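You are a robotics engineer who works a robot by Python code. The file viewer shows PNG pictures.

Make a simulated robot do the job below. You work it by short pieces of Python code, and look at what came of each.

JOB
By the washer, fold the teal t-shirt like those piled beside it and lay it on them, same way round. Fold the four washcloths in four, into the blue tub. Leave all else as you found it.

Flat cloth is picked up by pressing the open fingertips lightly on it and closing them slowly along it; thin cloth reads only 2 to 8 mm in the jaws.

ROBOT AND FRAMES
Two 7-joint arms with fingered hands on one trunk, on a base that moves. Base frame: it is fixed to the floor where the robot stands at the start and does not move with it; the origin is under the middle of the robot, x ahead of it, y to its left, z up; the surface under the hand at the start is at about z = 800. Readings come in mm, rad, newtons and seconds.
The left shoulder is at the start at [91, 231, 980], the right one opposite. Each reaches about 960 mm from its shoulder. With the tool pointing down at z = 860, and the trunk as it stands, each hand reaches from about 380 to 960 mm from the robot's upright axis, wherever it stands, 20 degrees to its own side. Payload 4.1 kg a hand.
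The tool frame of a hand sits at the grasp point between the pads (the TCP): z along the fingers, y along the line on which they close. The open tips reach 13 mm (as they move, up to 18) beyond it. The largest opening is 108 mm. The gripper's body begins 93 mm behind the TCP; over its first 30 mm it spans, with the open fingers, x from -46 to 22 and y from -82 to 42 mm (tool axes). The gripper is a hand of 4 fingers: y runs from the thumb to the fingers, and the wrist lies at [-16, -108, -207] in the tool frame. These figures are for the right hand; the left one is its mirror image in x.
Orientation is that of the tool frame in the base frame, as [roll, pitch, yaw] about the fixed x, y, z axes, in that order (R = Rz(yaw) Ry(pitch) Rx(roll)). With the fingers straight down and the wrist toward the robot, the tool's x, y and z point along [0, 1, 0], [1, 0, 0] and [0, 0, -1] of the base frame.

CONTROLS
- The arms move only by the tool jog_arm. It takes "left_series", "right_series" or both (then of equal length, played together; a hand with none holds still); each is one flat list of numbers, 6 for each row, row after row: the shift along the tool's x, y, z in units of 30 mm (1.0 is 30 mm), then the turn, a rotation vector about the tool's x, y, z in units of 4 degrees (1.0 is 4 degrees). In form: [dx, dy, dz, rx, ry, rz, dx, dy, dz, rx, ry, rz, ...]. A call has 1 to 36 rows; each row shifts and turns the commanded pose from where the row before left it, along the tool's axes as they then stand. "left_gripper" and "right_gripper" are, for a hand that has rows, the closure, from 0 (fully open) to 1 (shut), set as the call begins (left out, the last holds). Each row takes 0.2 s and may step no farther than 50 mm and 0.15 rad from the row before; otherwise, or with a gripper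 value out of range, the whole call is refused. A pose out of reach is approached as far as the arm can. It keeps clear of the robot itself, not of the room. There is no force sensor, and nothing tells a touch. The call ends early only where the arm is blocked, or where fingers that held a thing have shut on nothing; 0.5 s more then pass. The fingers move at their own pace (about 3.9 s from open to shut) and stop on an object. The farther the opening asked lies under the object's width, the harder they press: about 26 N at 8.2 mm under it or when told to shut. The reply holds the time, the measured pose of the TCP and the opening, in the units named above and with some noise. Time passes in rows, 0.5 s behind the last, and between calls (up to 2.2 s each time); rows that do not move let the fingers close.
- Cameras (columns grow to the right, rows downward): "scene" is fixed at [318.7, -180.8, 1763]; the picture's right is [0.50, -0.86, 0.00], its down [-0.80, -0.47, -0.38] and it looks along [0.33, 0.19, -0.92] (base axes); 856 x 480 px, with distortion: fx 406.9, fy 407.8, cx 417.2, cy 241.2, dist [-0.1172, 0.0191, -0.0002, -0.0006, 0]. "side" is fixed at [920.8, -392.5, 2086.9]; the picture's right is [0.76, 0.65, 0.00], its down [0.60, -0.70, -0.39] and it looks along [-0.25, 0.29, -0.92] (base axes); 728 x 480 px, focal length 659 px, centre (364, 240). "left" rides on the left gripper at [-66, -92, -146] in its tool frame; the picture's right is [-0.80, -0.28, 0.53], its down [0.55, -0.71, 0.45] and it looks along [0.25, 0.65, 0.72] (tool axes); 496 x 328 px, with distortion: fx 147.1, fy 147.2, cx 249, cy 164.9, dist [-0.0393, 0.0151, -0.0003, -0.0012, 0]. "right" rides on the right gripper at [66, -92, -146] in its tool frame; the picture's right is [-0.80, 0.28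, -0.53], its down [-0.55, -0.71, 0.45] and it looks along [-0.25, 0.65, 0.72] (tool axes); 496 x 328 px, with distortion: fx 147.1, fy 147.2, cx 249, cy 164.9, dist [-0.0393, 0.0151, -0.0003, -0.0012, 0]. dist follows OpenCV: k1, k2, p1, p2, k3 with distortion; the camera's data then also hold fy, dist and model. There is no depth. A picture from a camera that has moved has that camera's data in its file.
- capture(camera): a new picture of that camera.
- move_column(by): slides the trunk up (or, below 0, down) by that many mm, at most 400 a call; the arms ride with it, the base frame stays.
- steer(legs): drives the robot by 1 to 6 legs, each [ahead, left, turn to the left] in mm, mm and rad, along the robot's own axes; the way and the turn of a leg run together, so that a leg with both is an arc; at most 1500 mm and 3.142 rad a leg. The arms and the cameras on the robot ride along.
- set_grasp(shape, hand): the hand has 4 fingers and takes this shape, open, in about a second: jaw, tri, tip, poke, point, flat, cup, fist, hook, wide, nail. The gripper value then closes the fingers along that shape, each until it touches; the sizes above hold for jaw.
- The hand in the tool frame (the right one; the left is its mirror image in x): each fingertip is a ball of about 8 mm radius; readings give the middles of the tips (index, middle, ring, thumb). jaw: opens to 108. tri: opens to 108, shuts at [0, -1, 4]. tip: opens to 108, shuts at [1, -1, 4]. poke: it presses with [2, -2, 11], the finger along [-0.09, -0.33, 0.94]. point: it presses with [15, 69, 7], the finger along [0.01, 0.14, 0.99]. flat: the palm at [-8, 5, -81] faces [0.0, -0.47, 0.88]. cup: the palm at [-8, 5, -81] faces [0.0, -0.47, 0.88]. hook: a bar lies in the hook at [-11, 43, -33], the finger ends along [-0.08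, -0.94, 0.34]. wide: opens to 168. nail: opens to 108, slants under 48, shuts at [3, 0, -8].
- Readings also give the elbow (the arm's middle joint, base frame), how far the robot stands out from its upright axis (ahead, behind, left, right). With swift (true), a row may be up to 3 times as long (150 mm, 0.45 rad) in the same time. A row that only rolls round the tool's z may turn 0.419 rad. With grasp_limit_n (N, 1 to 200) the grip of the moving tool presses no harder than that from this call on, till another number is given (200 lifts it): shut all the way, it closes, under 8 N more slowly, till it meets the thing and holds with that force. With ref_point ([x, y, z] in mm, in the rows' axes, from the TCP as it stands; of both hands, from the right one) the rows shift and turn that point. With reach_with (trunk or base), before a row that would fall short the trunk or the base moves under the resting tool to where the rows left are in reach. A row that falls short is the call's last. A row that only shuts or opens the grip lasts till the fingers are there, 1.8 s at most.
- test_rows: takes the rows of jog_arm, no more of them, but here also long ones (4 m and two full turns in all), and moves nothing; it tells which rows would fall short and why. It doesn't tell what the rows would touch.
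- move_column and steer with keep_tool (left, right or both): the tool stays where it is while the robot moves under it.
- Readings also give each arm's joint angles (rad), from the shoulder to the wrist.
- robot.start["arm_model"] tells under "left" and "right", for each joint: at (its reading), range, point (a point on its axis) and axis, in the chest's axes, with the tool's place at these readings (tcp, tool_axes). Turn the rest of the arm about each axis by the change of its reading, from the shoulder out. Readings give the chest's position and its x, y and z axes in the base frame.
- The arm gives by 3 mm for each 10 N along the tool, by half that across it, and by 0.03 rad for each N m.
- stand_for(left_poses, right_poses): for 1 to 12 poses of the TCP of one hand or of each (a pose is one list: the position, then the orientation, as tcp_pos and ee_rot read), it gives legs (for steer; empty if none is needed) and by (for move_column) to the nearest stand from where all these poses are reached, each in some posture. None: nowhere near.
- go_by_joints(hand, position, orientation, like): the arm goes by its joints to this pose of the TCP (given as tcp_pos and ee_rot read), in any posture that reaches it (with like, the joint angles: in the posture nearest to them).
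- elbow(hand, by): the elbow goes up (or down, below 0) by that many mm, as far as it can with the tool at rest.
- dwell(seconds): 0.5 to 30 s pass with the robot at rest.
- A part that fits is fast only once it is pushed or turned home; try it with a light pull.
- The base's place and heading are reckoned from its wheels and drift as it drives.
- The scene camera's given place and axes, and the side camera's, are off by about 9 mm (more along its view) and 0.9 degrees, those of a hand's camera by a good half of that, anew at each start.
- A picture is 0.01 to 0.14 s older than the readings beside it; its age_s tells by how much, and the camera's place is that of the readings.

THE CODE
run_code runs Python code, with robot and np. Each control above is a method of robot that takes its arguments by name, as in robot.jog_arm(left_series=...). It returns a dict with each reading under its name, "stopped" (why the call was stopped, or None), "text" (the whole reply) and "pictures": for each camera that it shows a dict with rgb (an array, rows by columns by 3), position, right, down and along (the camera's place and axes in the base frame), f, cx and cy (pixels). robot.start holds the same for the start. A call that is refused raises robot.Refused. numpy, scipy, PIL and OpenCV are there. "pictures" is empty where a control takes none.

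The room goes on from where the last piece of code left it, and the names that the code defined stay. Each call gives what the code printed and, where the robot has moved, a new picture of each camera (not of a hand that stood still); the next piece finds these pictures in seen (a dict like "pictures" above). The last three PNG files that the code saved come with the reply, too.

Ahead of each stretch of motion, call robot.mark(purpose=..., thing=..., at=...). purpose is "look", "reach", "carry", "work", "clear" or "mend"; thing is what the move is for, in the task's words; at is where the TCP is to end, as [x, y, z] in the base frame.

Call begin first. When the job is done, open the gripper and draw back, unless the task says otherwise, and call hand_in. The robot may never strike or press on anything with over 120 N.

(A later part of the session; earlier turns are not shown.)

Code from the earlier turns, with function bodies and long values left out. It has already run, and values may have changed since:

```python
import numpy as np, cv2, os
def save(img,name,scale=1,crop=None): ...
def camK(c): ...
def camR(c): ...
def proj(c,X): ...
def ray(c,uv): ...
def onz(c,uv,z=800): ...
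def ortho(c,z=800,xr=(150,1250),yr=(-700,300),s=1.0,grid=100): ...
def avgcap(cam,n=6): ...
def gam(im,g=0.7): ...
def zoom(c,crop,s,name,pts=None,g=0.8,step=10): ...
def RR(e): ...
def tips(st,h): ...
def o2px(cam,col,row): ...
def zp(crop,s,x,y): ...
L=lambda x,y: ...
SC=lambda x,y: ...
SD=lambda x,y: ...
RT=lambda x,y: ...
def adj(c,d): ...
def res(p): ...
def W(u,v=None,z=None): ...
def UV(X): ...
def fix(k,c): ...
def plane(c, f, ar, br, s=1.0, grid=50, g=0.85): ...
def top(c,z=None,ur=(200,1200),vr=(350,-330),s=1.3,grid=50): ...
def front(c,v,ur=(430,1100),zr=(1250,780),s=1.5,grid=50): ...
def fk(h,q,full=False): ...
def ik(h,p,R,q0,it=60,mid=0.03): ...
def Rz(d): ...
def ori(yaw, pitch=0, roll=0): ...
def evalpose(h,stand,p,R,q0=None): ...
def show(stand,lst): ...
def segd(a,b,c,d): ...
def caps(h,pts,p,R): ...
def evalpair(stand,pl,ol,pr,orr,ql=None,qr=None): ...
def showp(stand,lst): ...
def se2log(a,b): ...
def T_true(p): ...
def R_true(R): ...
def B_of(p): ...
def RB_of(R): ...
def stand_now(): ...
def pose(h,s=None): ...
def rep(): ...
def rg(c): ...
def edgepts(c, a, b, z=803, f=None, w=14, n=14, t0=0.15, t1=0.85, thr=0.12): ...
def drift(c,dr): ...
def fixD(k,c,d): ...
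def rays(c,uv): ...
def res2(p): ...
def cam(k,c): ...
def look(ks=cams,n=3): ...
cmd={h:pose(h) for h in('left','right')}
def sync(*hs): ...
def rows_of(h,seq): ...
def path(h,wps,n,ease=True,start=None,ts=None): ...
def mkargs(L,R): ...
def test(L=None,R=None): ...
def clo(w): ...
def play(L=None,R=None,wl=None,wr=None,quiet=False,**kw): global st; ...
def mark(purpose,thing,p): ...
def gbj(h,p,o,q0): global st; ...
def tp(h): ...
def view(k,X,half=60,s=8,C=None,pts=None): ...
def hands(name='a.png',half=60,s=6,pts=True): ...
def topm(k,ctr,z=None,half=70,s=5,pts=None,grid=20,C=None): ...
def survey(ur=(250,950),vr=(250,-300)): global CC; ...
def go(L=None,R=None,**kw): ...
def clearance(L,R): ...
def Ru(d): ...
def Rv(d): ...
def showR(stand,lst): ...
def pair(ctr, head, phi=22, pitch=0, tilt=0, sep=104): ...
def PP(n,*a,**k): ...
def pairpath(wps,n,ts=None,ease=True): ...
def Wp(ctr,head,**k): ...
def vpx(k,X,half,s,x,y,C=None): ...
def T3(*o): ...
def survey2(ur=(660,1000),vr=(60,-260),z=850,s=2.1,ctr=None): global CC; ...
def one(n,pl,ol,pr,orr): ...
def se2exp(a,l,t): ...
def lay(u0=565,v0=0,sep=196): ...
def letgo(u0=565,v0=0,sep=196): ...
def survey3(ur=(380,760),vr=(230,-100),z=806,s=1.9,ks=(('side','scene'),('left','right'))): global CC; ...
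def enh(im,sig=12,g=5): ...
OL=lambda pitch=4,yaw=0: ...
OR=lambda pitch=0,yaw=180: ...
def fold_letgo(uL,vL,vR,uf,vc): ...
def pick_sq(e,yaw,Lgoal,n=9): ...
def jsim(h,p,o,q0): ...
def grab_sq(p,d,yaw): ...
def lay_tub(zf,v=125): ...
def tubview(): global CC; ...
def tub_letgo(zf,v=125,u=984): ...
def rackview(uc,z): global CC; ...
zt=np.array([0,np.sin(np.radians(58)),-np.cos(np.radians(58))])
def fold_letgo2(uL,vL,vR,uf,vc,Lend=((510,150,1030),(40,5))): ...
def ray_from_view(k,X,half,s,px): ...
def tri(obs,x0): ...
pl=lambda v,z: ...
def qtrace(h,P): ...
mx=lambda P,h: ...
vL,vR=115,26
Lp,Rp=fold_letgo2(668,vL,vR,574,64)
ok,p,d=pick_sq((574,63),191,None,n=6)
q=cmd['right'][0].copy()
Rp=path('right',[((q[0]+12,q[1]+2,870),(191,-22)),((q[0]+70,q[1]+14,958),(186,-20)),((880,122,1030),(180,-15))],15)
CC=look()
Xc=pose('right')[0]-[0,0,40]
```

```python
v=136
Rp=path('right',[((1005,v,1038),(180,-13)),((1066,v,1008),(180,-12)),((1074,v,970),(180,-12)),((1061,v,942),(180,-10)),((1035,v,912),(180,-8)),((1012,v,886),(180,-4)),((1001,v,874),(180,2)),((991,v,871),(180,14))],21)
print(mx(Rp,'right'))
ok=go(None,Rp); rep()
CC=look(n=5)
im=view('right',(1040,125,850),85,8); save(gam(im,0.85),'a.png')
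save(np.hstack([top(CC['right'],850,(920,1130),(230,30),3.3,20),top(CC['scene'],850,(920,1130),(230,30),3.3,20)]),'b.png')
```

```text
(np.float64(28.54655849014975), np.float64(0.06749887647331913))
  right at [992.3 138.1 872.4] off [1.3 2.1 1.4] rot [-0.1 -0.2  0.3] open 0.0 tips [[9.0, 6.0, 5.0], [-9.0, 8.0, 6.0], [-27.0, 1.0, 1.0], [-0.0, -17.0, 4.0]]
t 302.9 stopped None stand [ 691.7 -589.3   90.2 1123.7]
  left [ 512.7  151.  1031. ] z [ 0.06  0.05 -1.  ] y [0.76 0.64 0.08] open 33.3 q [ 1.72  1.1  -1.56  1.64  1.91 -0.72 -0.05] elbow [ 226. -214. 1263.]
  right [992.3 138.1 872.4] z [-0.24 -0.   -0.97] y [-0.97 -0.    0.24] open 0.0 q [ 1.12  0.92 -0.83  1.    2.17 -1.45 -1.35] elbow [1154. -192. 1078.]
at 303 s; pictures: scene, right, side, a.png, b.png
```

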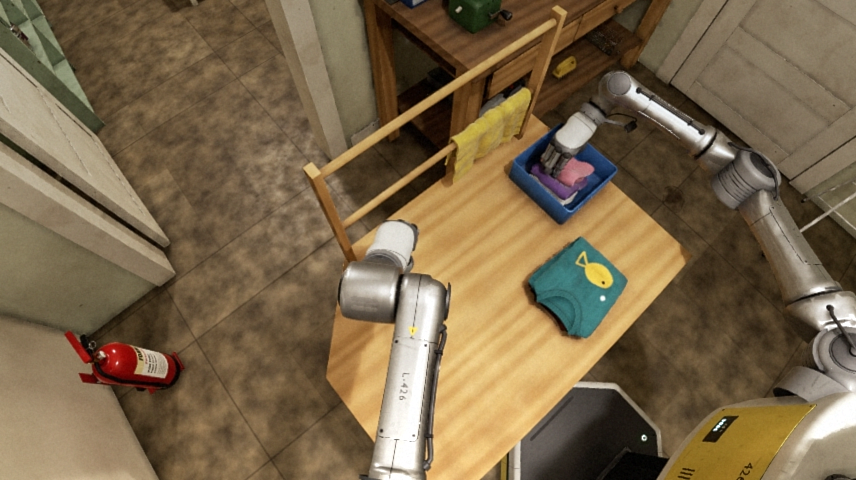

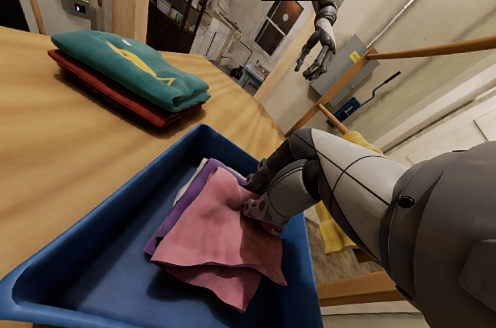

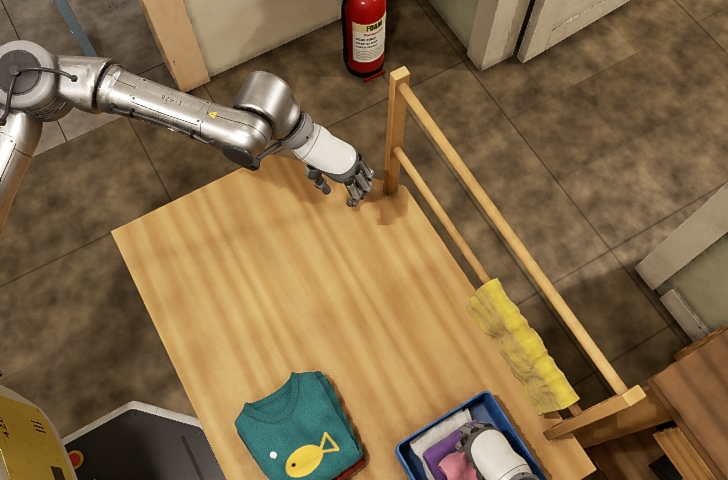

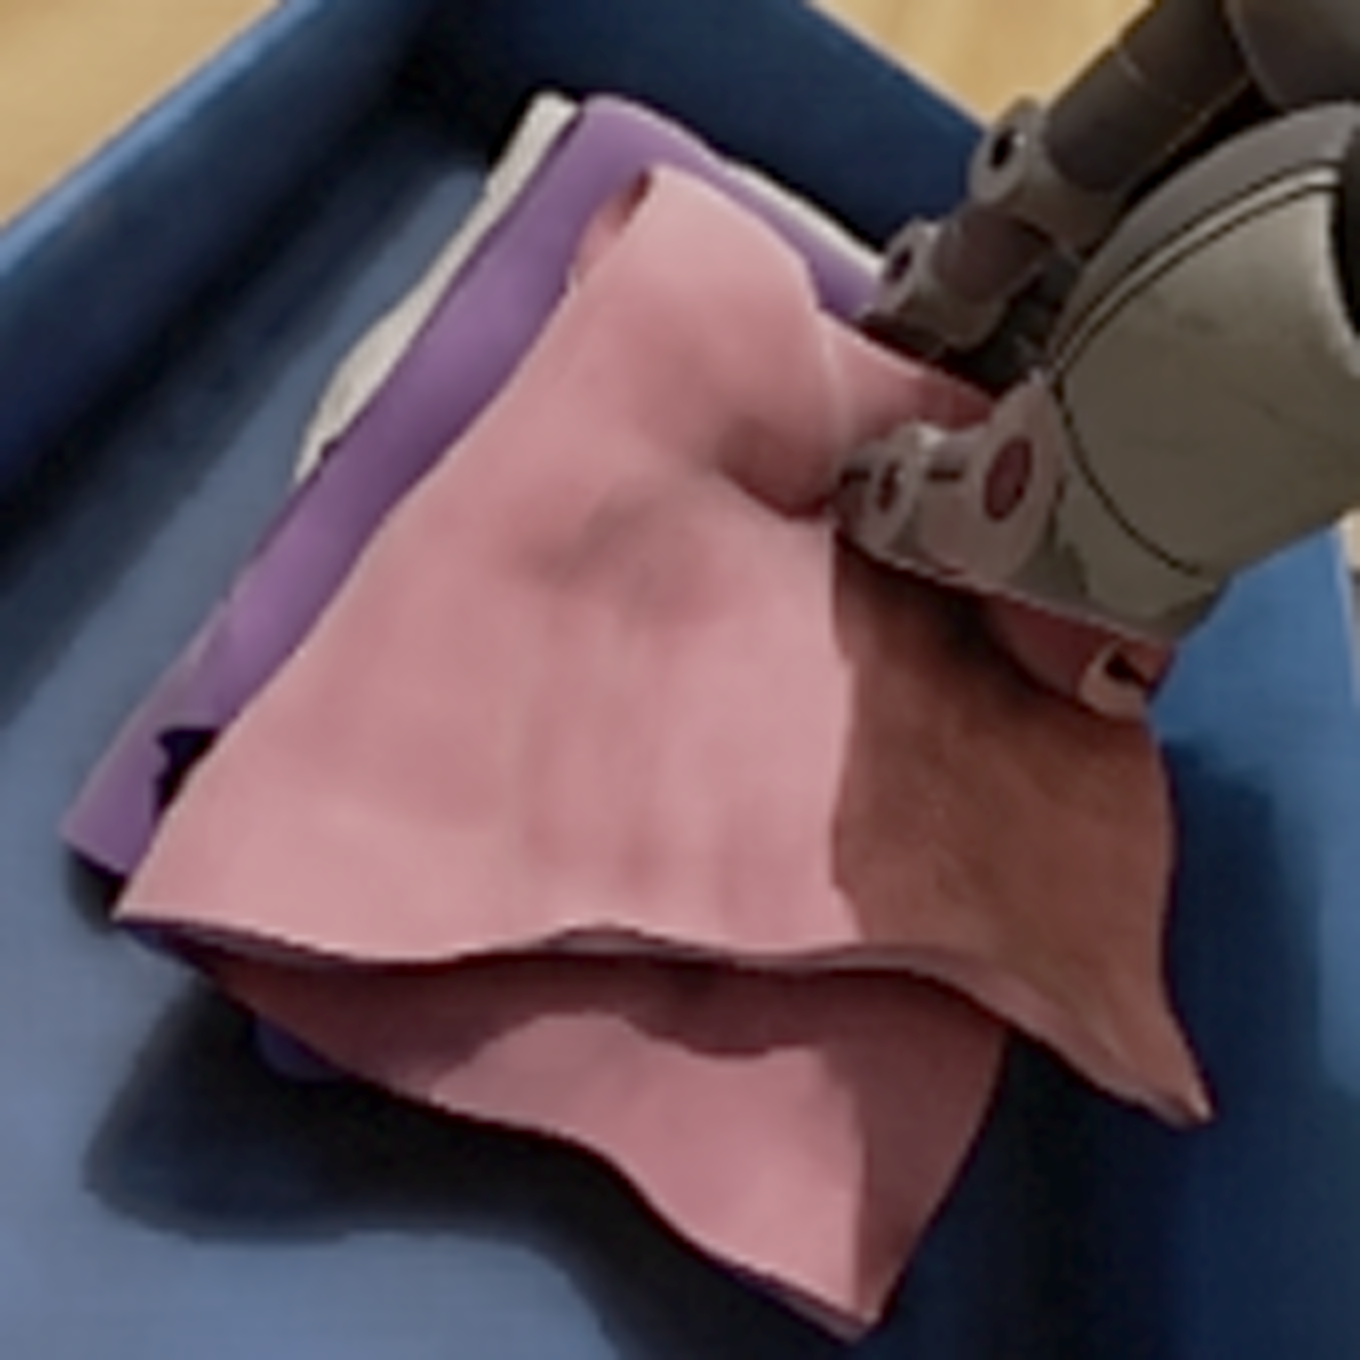

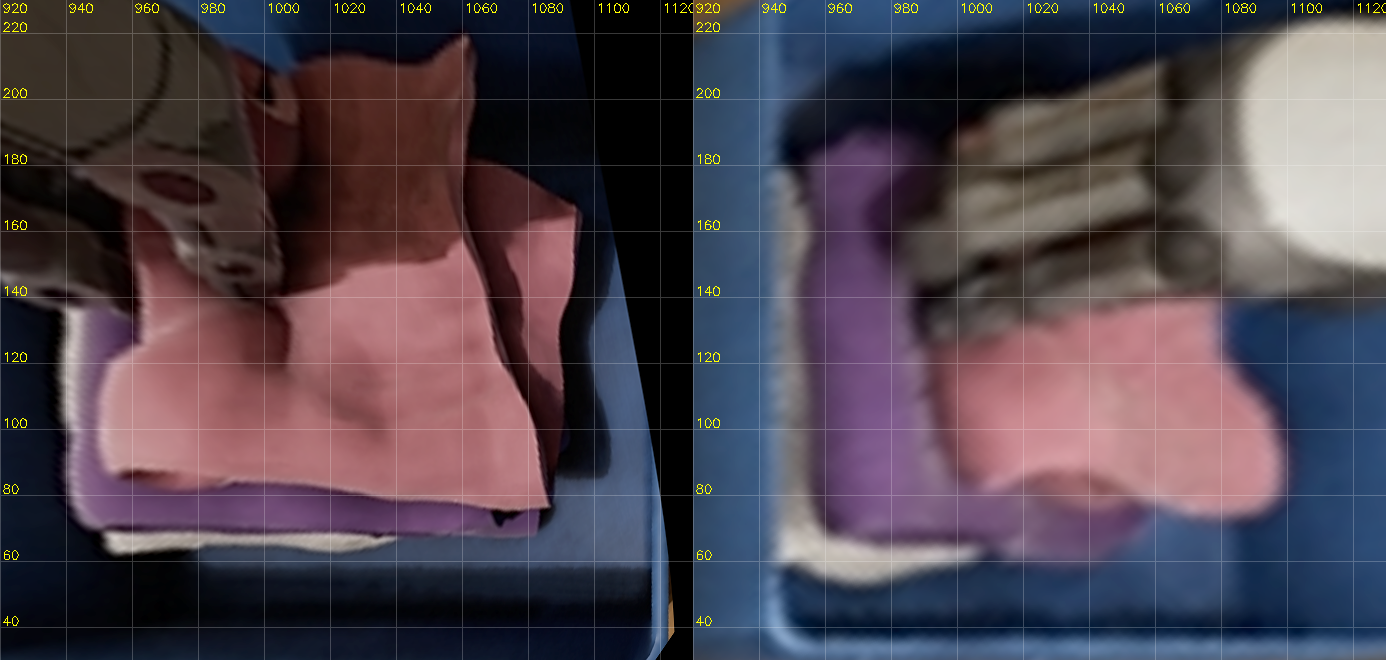

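```python
mark('clear','pink washcloth',(985,120,1010))
u=991
Rp=path('right',[((u-2,v,878),(180,17)),((u-8,v,890),(180,22)),((u-9,v,930),(180,22)),((u-6,v-16,1010),(166,15))],11,ts=[0,.3,.5,.7,1],ease=False)
ok=go(None,Rp,wr=26); rep(); tubview()
save(np.hstack([top(CC[k],860,(920,1130),(230,30),3.3,20) for k in('right','scene')]),'b.png')
```

```text
right at [ 985.9  121.7 1011.2] off [0.9 1.7 1.2] rot [ 0.2  0.2 -0.1] open 25.6 tips [[9.0, 21.0, 4.0], [-11.0, 21.0, 4.0], [-27.0, 21.0, -0.0], [-1.0, -21.0, 2.0]]
t 306.4 stopped None stand [ 691.7 -589.3   90.2 1121.8]
  left [ 513.   151.6 1030.7] z [ 0.06  0.05 -1.  ] y [0.76 0.64 0.08] open 33.3 q [ 1.72  1.1  -1.56  1.64  1.91 -0.73 -0.05] elbow [ 227. -213. 1262.]
  right [ 985.9  121.7 1011.2] z [-0.25  0.07 -0.96] y [-0.94  0.23  0.26] open 25.6 q [ 1.2   1.18 -0.84  1.38  2.22 -1.22 -0.92] elbow [1214. -241. 1146.]
at 306 s; pictures: scene, right, side, a.png, b.png
```

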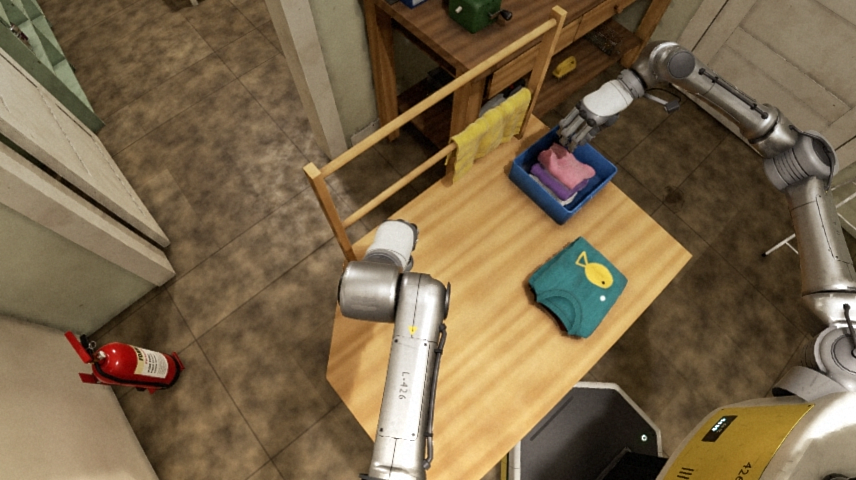

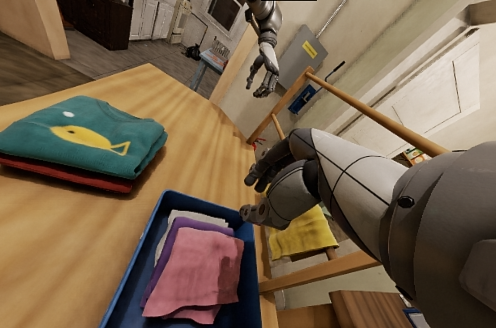

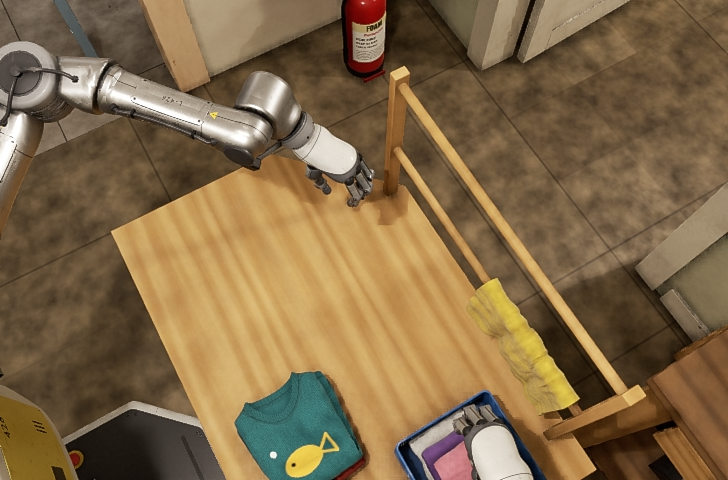

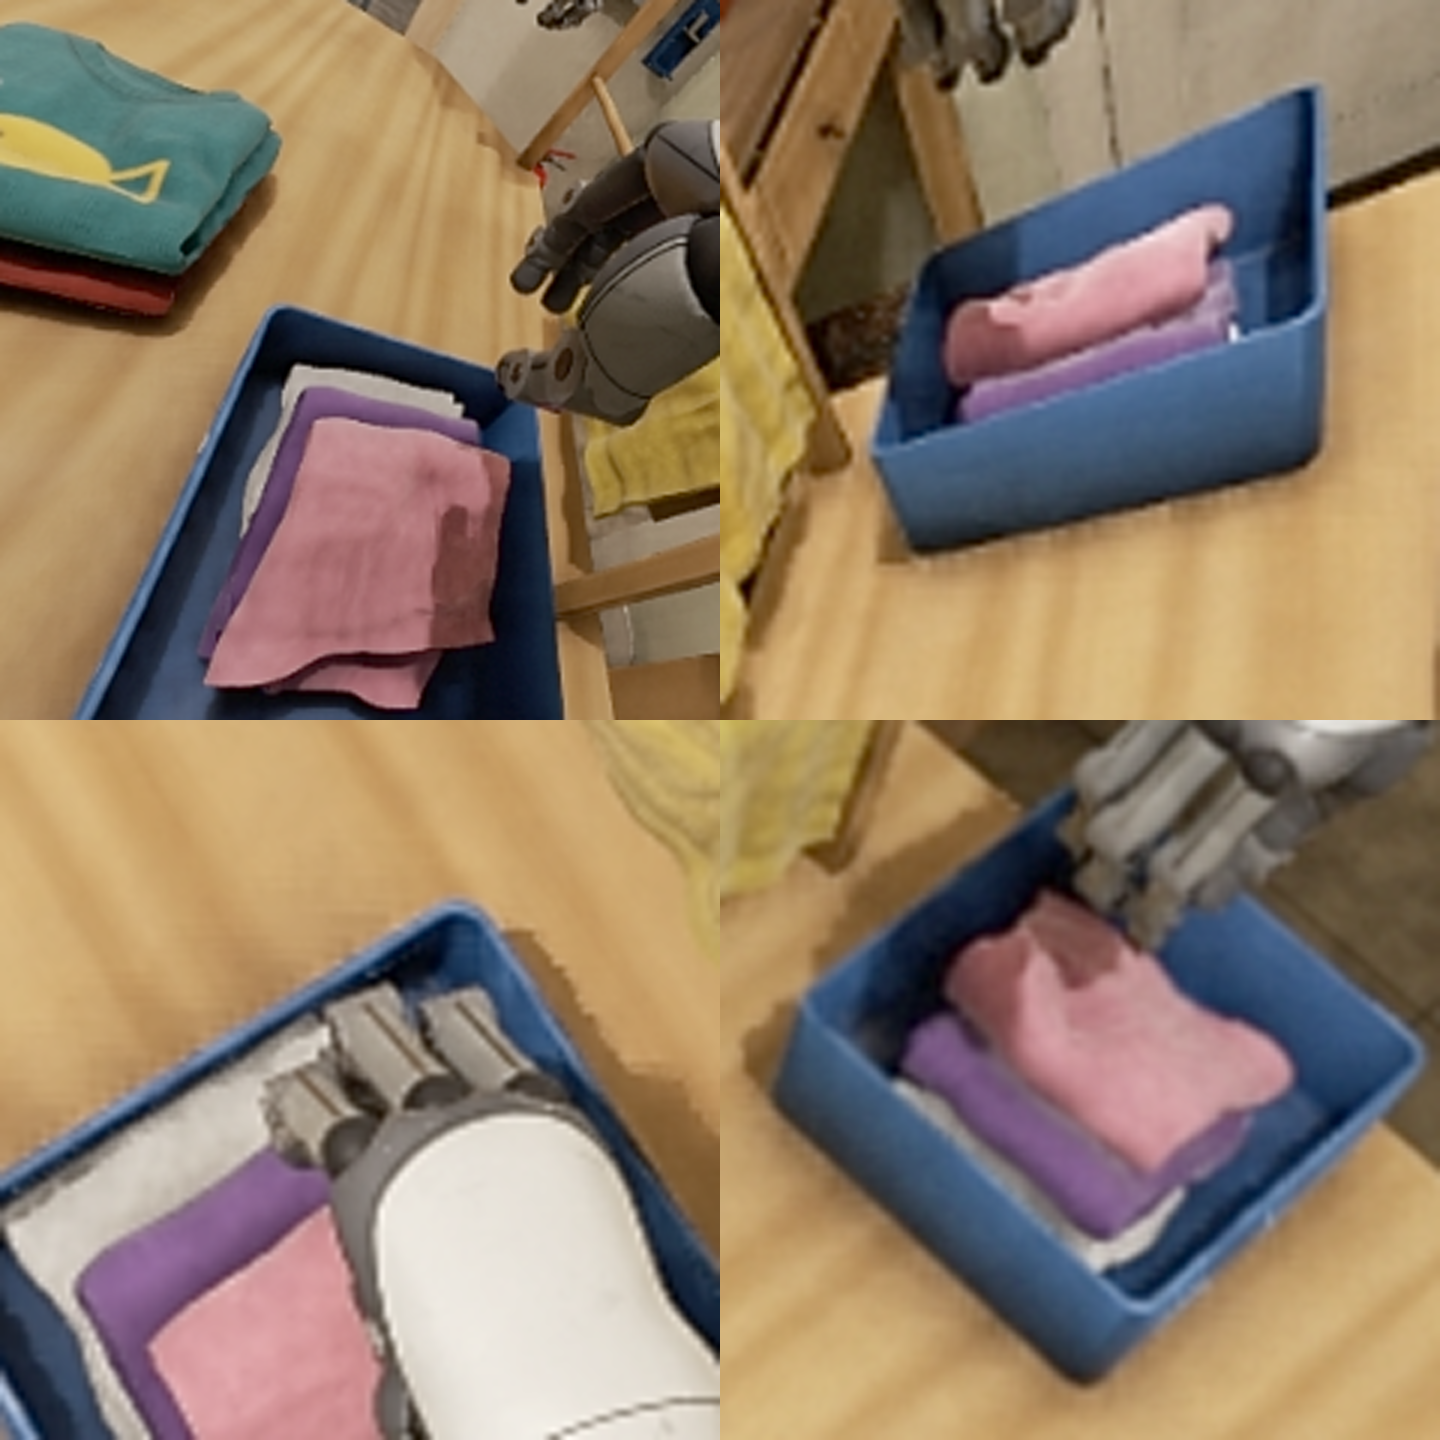

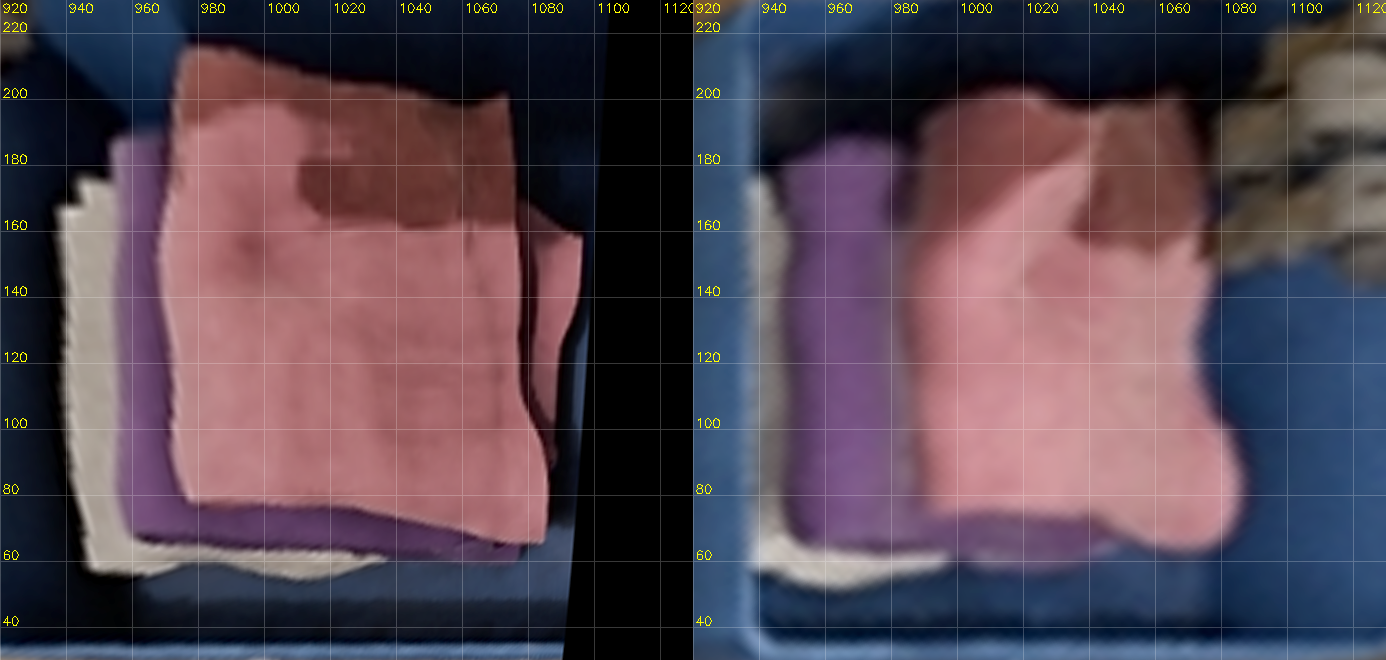

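```python
uc,zr=897,991
(pl_,Rl_),(pr_,Rr_)=pair((uc,240,1028),90,phi=3,pitch=58,sep=184)
LY=path('left',[((610,140,1035),(72,6)),((740,175,1035),(86,34)),(pl_,Rl_)],20)
RY=path('right',[((992,135,1035),(130,20)),((994,175,1038),(101,40)),(pr_,Rr_)],20)
print(clearance(LY,RY),mx(LY,'left'),mx(RY,'right')); print(qtrace('left',LY)[::3]); print(test(LY,RY)[:60])
mark('reach','yellow washcloth',(805,297,995))
ok=go(LY[:13],RY[:13],wl=46,wr=46); rep()
```

```text
[359. 359. 359. 360. 355. 345. 333. 320. 304. 284. 243. 203. 164. 132. 107.  88.  71.  56.  44.  34.] (np.float64(26.232392545643968), np.float64(0.09765592484410812)) (np.float64(13.84304248143887), np.float64(0.10195939155280806))
[[ 1.56  1.1  -1.35  1.68  1.72 -0.82  0.09]
 [ 1.52  1.07 -1.3   1.79  1.41 -0.88  0.51]
 [ 1.54  0.97 -1.33  1.85  1.13 -1.03  0.98]
 [ 1.53  0.82 -1.36  1.89  0.74 -1.17  1.38]
 [ 1.49  0.6  -1.41  1.77  0.35 -1.33  1.63]
 [ 1.33  0.4  -1.3   1.56 -0.07 -1.33  1.59]
 [ 1.25  0.26 -1.24  1.31 -0.38 -1.2   1.64]]
every row is in reach
left fingertips at the last pose, as n
  left at [ 730.3  171.4 1034.4] off [ 1.4  1.5 -0.6] rot [-0.2  0.1 -0.1] open 42.9 tips [[-9.0, 31.0, 4.0], [11.0, 31.0, 4.0], [29.0, 31.0, -0.0], [3.0, -31.0, 3.0]]
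  right at [ 995.2  162.9 1038.8] off [1.4 1.8 1. ] rot [0.1 0.1 0.2] open 44.2 tips [[8.0, 31.0, 4.0], [-9.0, 31.0, 4.0], [-26.0, 31.0, 0.0], [-3.0, -32.0, 2.0]]
t 310.1 stopped None stand [ 691.7 -589.3   90.2 1124. ]
  left [ 730.3  171.4 1034.4] z [ 0.04  0.51 -0.86] y [0.09 0.85 0.51] open 42.9 q [ 1.75  0.65 -1.74  1.8   0.44 -1.19  1.9 ] elbow [ 378. -132. 1236.]
  right [ 995.2  162.9 1038.8] z [-0.17  0.55 -0.82] y [-0.27  0.77  0.58] open 44.2 q [ 0.84  1.3  -0.82  1.95  0.51 -0.58  1.02] elbow [1262. -313. 1095.]
at 310 s; pictures: scene, right, left, side
```

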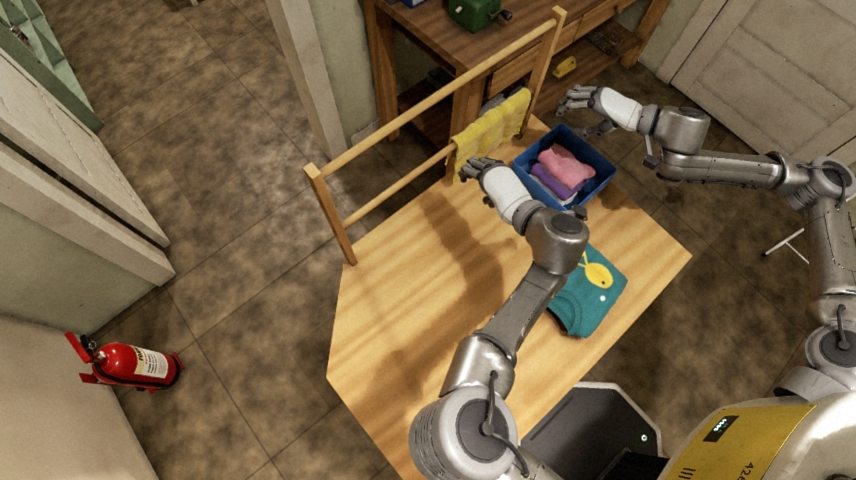

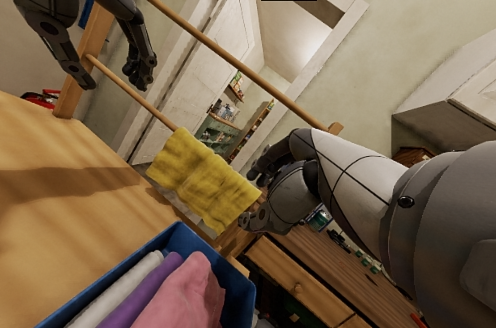

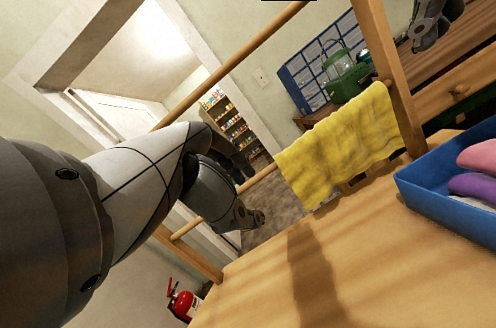

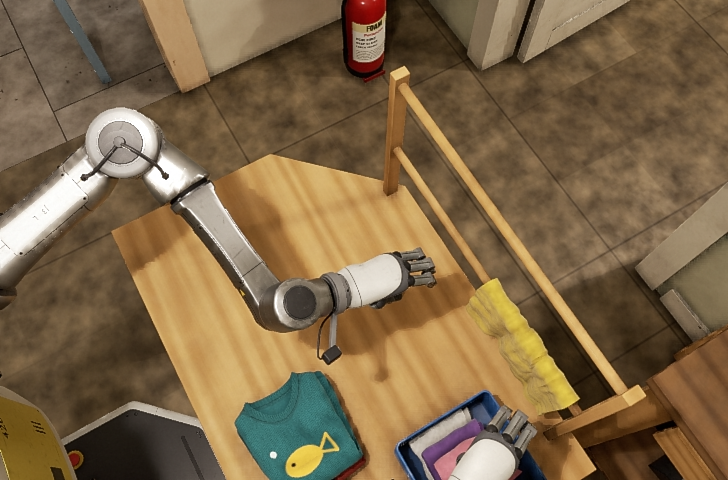

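```python
ok=go(LY[13:],RY[13:]); rep(); rackview(uc,zr)
```

```text
left at [ 806.5  241.3 1026.1] off [ 1.5  1.3 -1.9] rot [-0.2  0.4 -0. ] open 42.9 tips [[-9.0, 31.0, 4.0], [11.0, 31.0, 4.0], [29.0, 31.0, -0.0], [3.0, -31.0, 3.0]]
  right at [ 989.4  241.5 1029.1] off [0.4 1.5 1.1] rot [ 0.  -0.1 -0.1] open 44.2 tips [[8.0, 31.0, 4.0], [-9.0, 31.0, 4.0], [-26.0, 31.0, 0.0], [-3.0, -32.0, 2.0]]
t 312.5 stopped None stand [ 691.7 -589.3   90.2 1124. ]
  left [ 806.5  241.3 1026.1] z [ 0.04  0.85 -0.53] y [0.03 0.53 0.85] open 42.9 q [ 1.64  0.33 -1.86  1.33 -0.05 -1.28  2.17] elbow [ 480. -113. 1159.]
  right [ 989.4  241.5 1029.1] z [-0.04  0.85 -0.53] y [-0.03  0.53  0.85] open 44.2 q [ 0.64  0.79 -0.51  1.64 -0.37 -0.57  1.28] elbow [1162. -272.  929.]
at 313 s; pictures: scene, right, left, side, b.png, a.png
```

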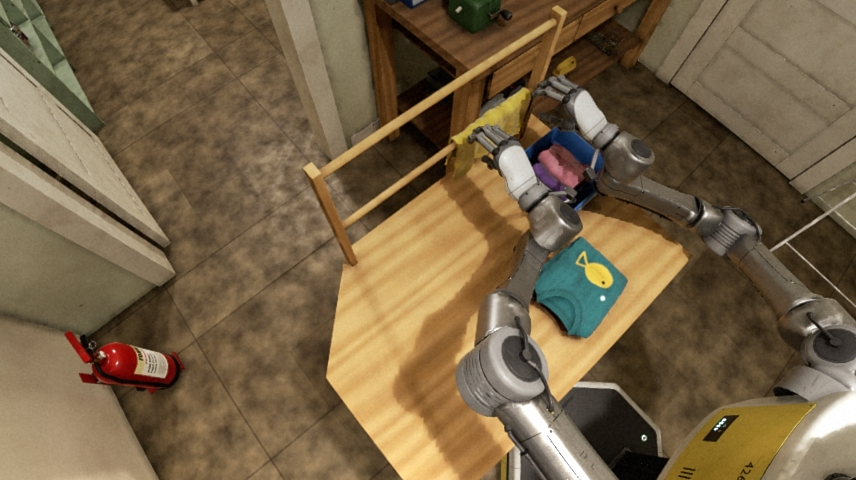

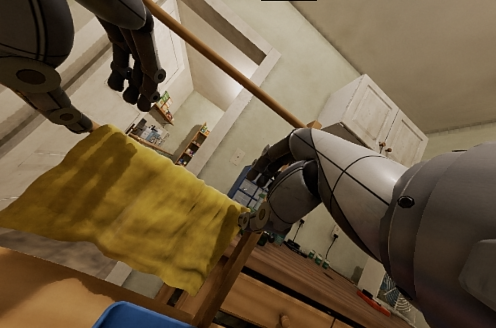

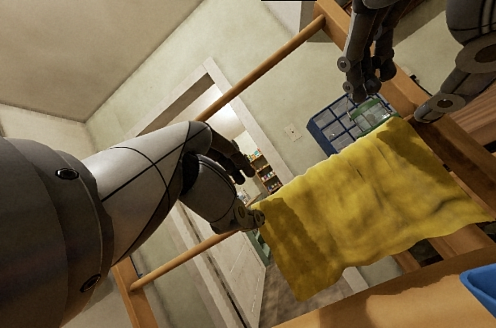

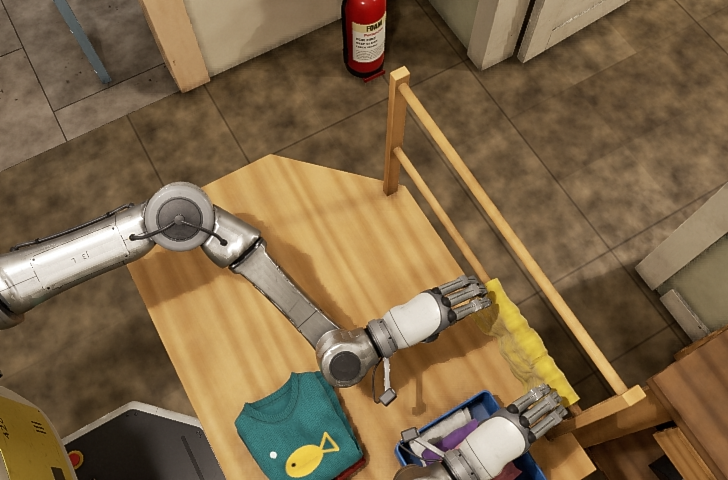

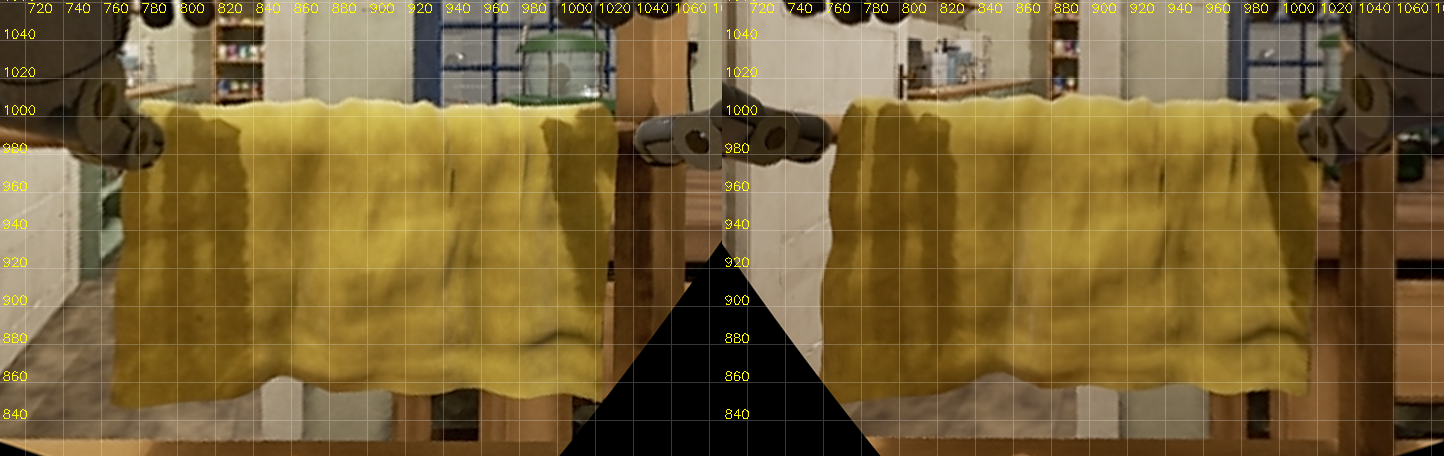

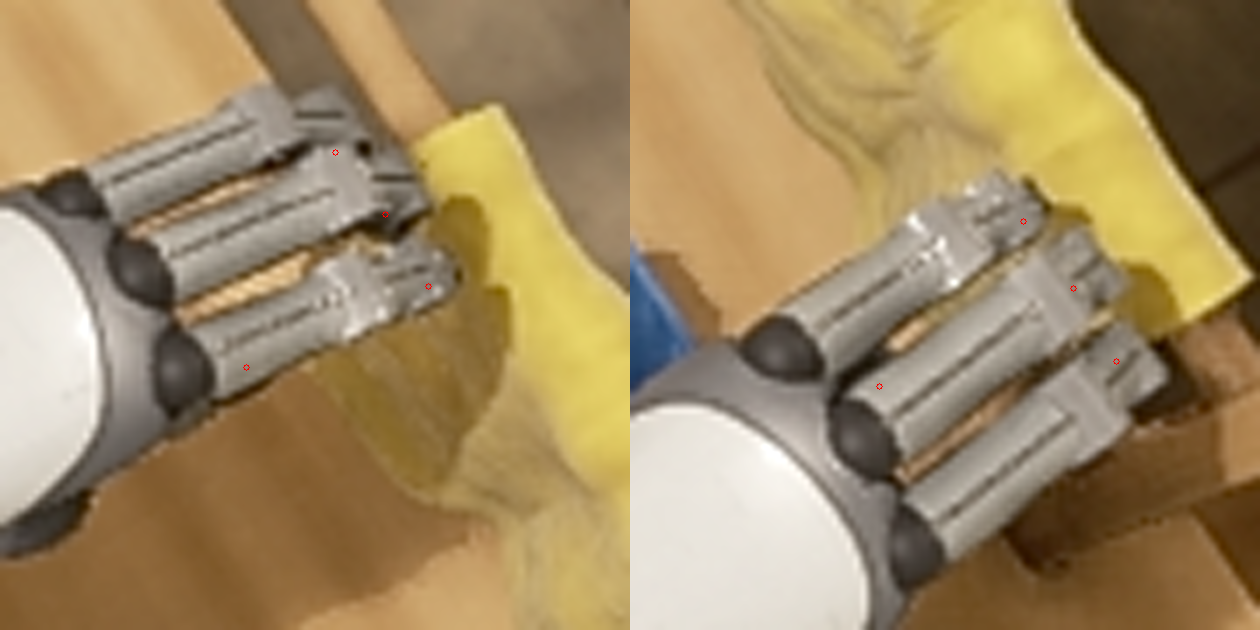

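```python
st=robot.elbow(hand='right',by=160); rep()
sync(); uc=893; SEP=177
if T_true(st['right_elbow'])[2]>1040:
    Lp,Rp=pairpath([Wp((uc,297,zr+4),90,phi=2,pitch=58,sep=SEP)],5)
    print(clearance(Lp,Rp))
    ok=go(Lp,Rp); rep()
    CC=look(); hands('a.png',70,5)
```

```text
t 314.0 stopped None stand [ 691.7 -589.3   90.2 1123.9]
  left [ 806.6  241.4 1026. ] z [ 0.04  0.85 -0.53] y [0.03 0.53 0.85] open 42.9 q [ 1.64  0.33 -1.86  1.33 -0.04 -1.28  2.17] elbow [ 480. -113. 1159.]
  right [ 989.3  242.  1029. ] z [-0.04  0.85 -0.53] y [-0.03  0.53  0.85] open 44.2 q [ 1.01  1.15 -1.22  1.61 -0.6  -0.71  2.09] elbow [1222. -256. 1083.]
[31. 28. 25. 23. 21.]
  left at [804.1 297.5 995.9] off [-0.4  0.5  0.9] rot [ 0.3 -0.1  0.1] open 42.9 tips [[-9.0, 31.0, 4.0], [11.0, 31.0, 4.0], [29.0, 31.0, -0.0], [3.0, -31.0, 3.0]]
  right at [981.  297.  995.1] off [-0.5 -0.   0.1] rot [-0.1 -0.   0.4] open 44.2 tips [[8.0, 31.0, 4.0], [-9.0, 31.0, 4.0], [-26.0, 31.0, 0.0], [-3.0, -32.0, 2.0]]
t 316.0 stopped None stand [ 691.7 -589.3   90.2 1124. ]
  left [804.1 297.5 995.9] z [ 0.03  0.85 -0.53] y [0.02 0.53 0.85] open 42.9 q [ 1.58  0.22 -1.9   1.02 -0.08 -1.11  2.23] elbow [ 511. -117. 1122.]
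  right [981.  297.  995.1] z [-0.04  0.85 -0.53] y [-0.02  0.53  0.85] open 44.2 q [ 1.03  1.   -1.21  1.34 -0.71 -0.61  2.19] elbow [1183. -221. 1054.]
at 318 s; pictures: scene, right, left, side, a.png
```

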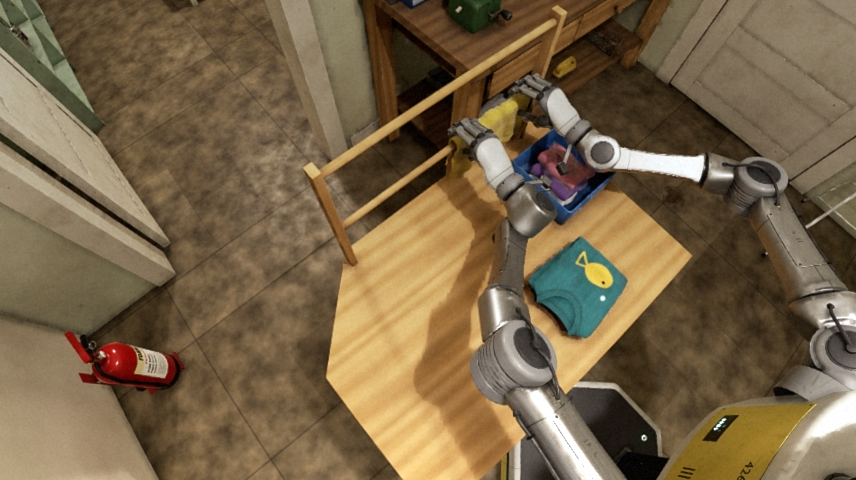

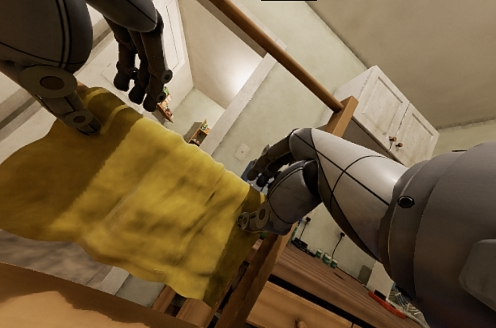

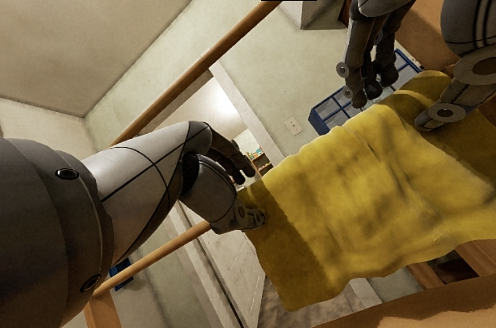

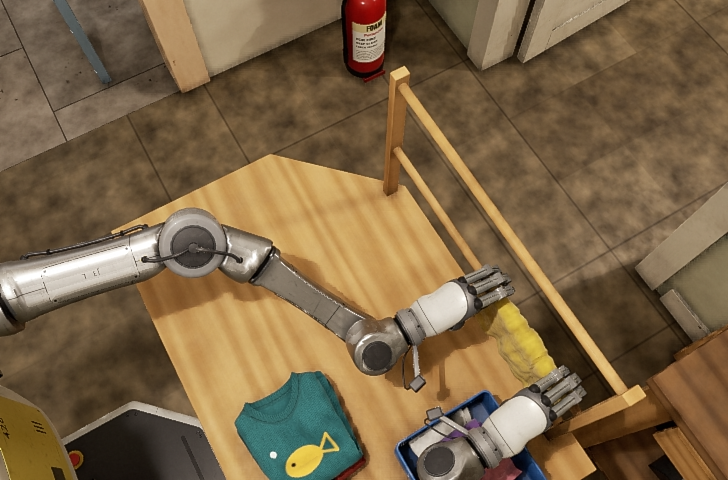

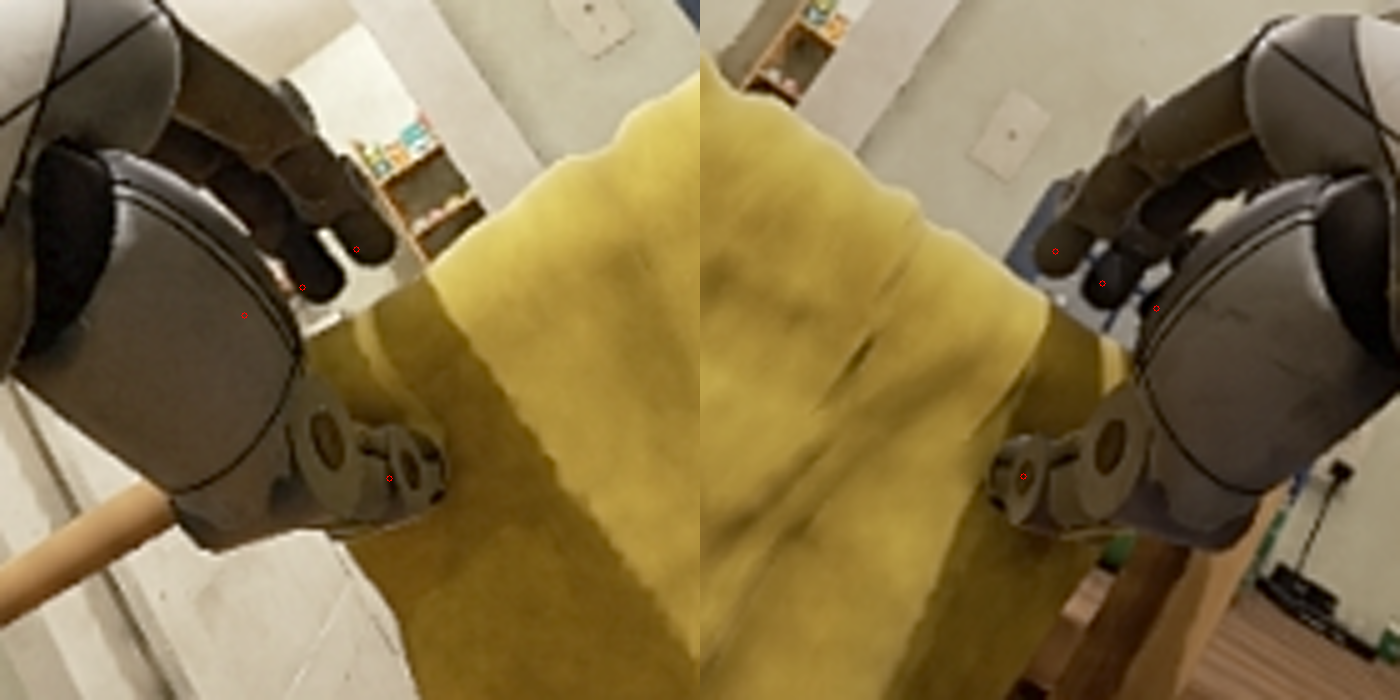

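```python
mark('carry','yellow washcloth',(467,29,824))
go([cmd['left']]*5,[cmd['right']]*5,wl=0,wr=0,grasp_limit_n=8)
c=np.array([uc,297,zr+5.])-24*zt
Lp,Rp=pairpath([Wp(c,90,phi=2,pitch=58,sep=SEP)],12,ease=False)
go(Lp,Rp,wl=0,wr=0); rep()
CC=look(); hands('a.png',70,5)
```

```text
left at [803.6 296.5 998.1] off [-0.9 -0.5  3.1] rot [0.5 0.  0.2] open 11.8 tips [[-10.0, 13.0, 5.0], [10.0, 14.0, 5.0], [28.0, 10.0, 2.0], [1.0, -21.0, 4.0]]
  right at [981.4 295.7 998.1] off [-0.1 -1.3  3.1] rot [ 0.  -0.1  0.5] open 6.7 tips [[9.0, 14.0, 5.0], [-11.0, 14.0, 6.0], [-28.0, 12.0, 1.0], [-1.0, -19.0, 5.0]]
  left at [ 804.1  276.7 1009.8] off [-0.4  0.1  1.1] rot [ 0.4 -0.1  0.1] open 1.3 tips [[-9.0, 6.0, 4.0], [10.0, 7.0, 5.0], [28.0, 6.0, -1.0], [-1.0, -11.0, 2.0]]
  right at [ 981.5  277.2 1009.5] off [-0.   0.5  0.8] rot [-0.1 -0.   0.4] open 5.8 tips [[8.0, 9.0, 4.0], [-10.0, 10.0, 4.0], [-28.0, 8.0, 0.0], [0.0, -9.0, 3.0]]
t 324.7 stopped None stand [ 691.7 -589.3   90.2 1122.1]
  left [ 804.1  276.7 1009.8] z [ 0.03  0.85 -0.52] y [0.02 0.52 0.85] open 1.3 q [ 1.62  0.27 -1.89  1.15 -0.05 -1.19  2.21] elbow [ 499. -115. 1139.]
  right [ 981.5  277.2 1009.5] z [-0.04  0.85 -0.53] y [-0.02  0.53  0.85] open 5.8 q [ 1.02  1.05 -1.21  1.45 -0.64 -0.66  2.12] elbow [1198. -232. 1063.]
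at 325 s; pictures: scene, right, left, side, a.png
```

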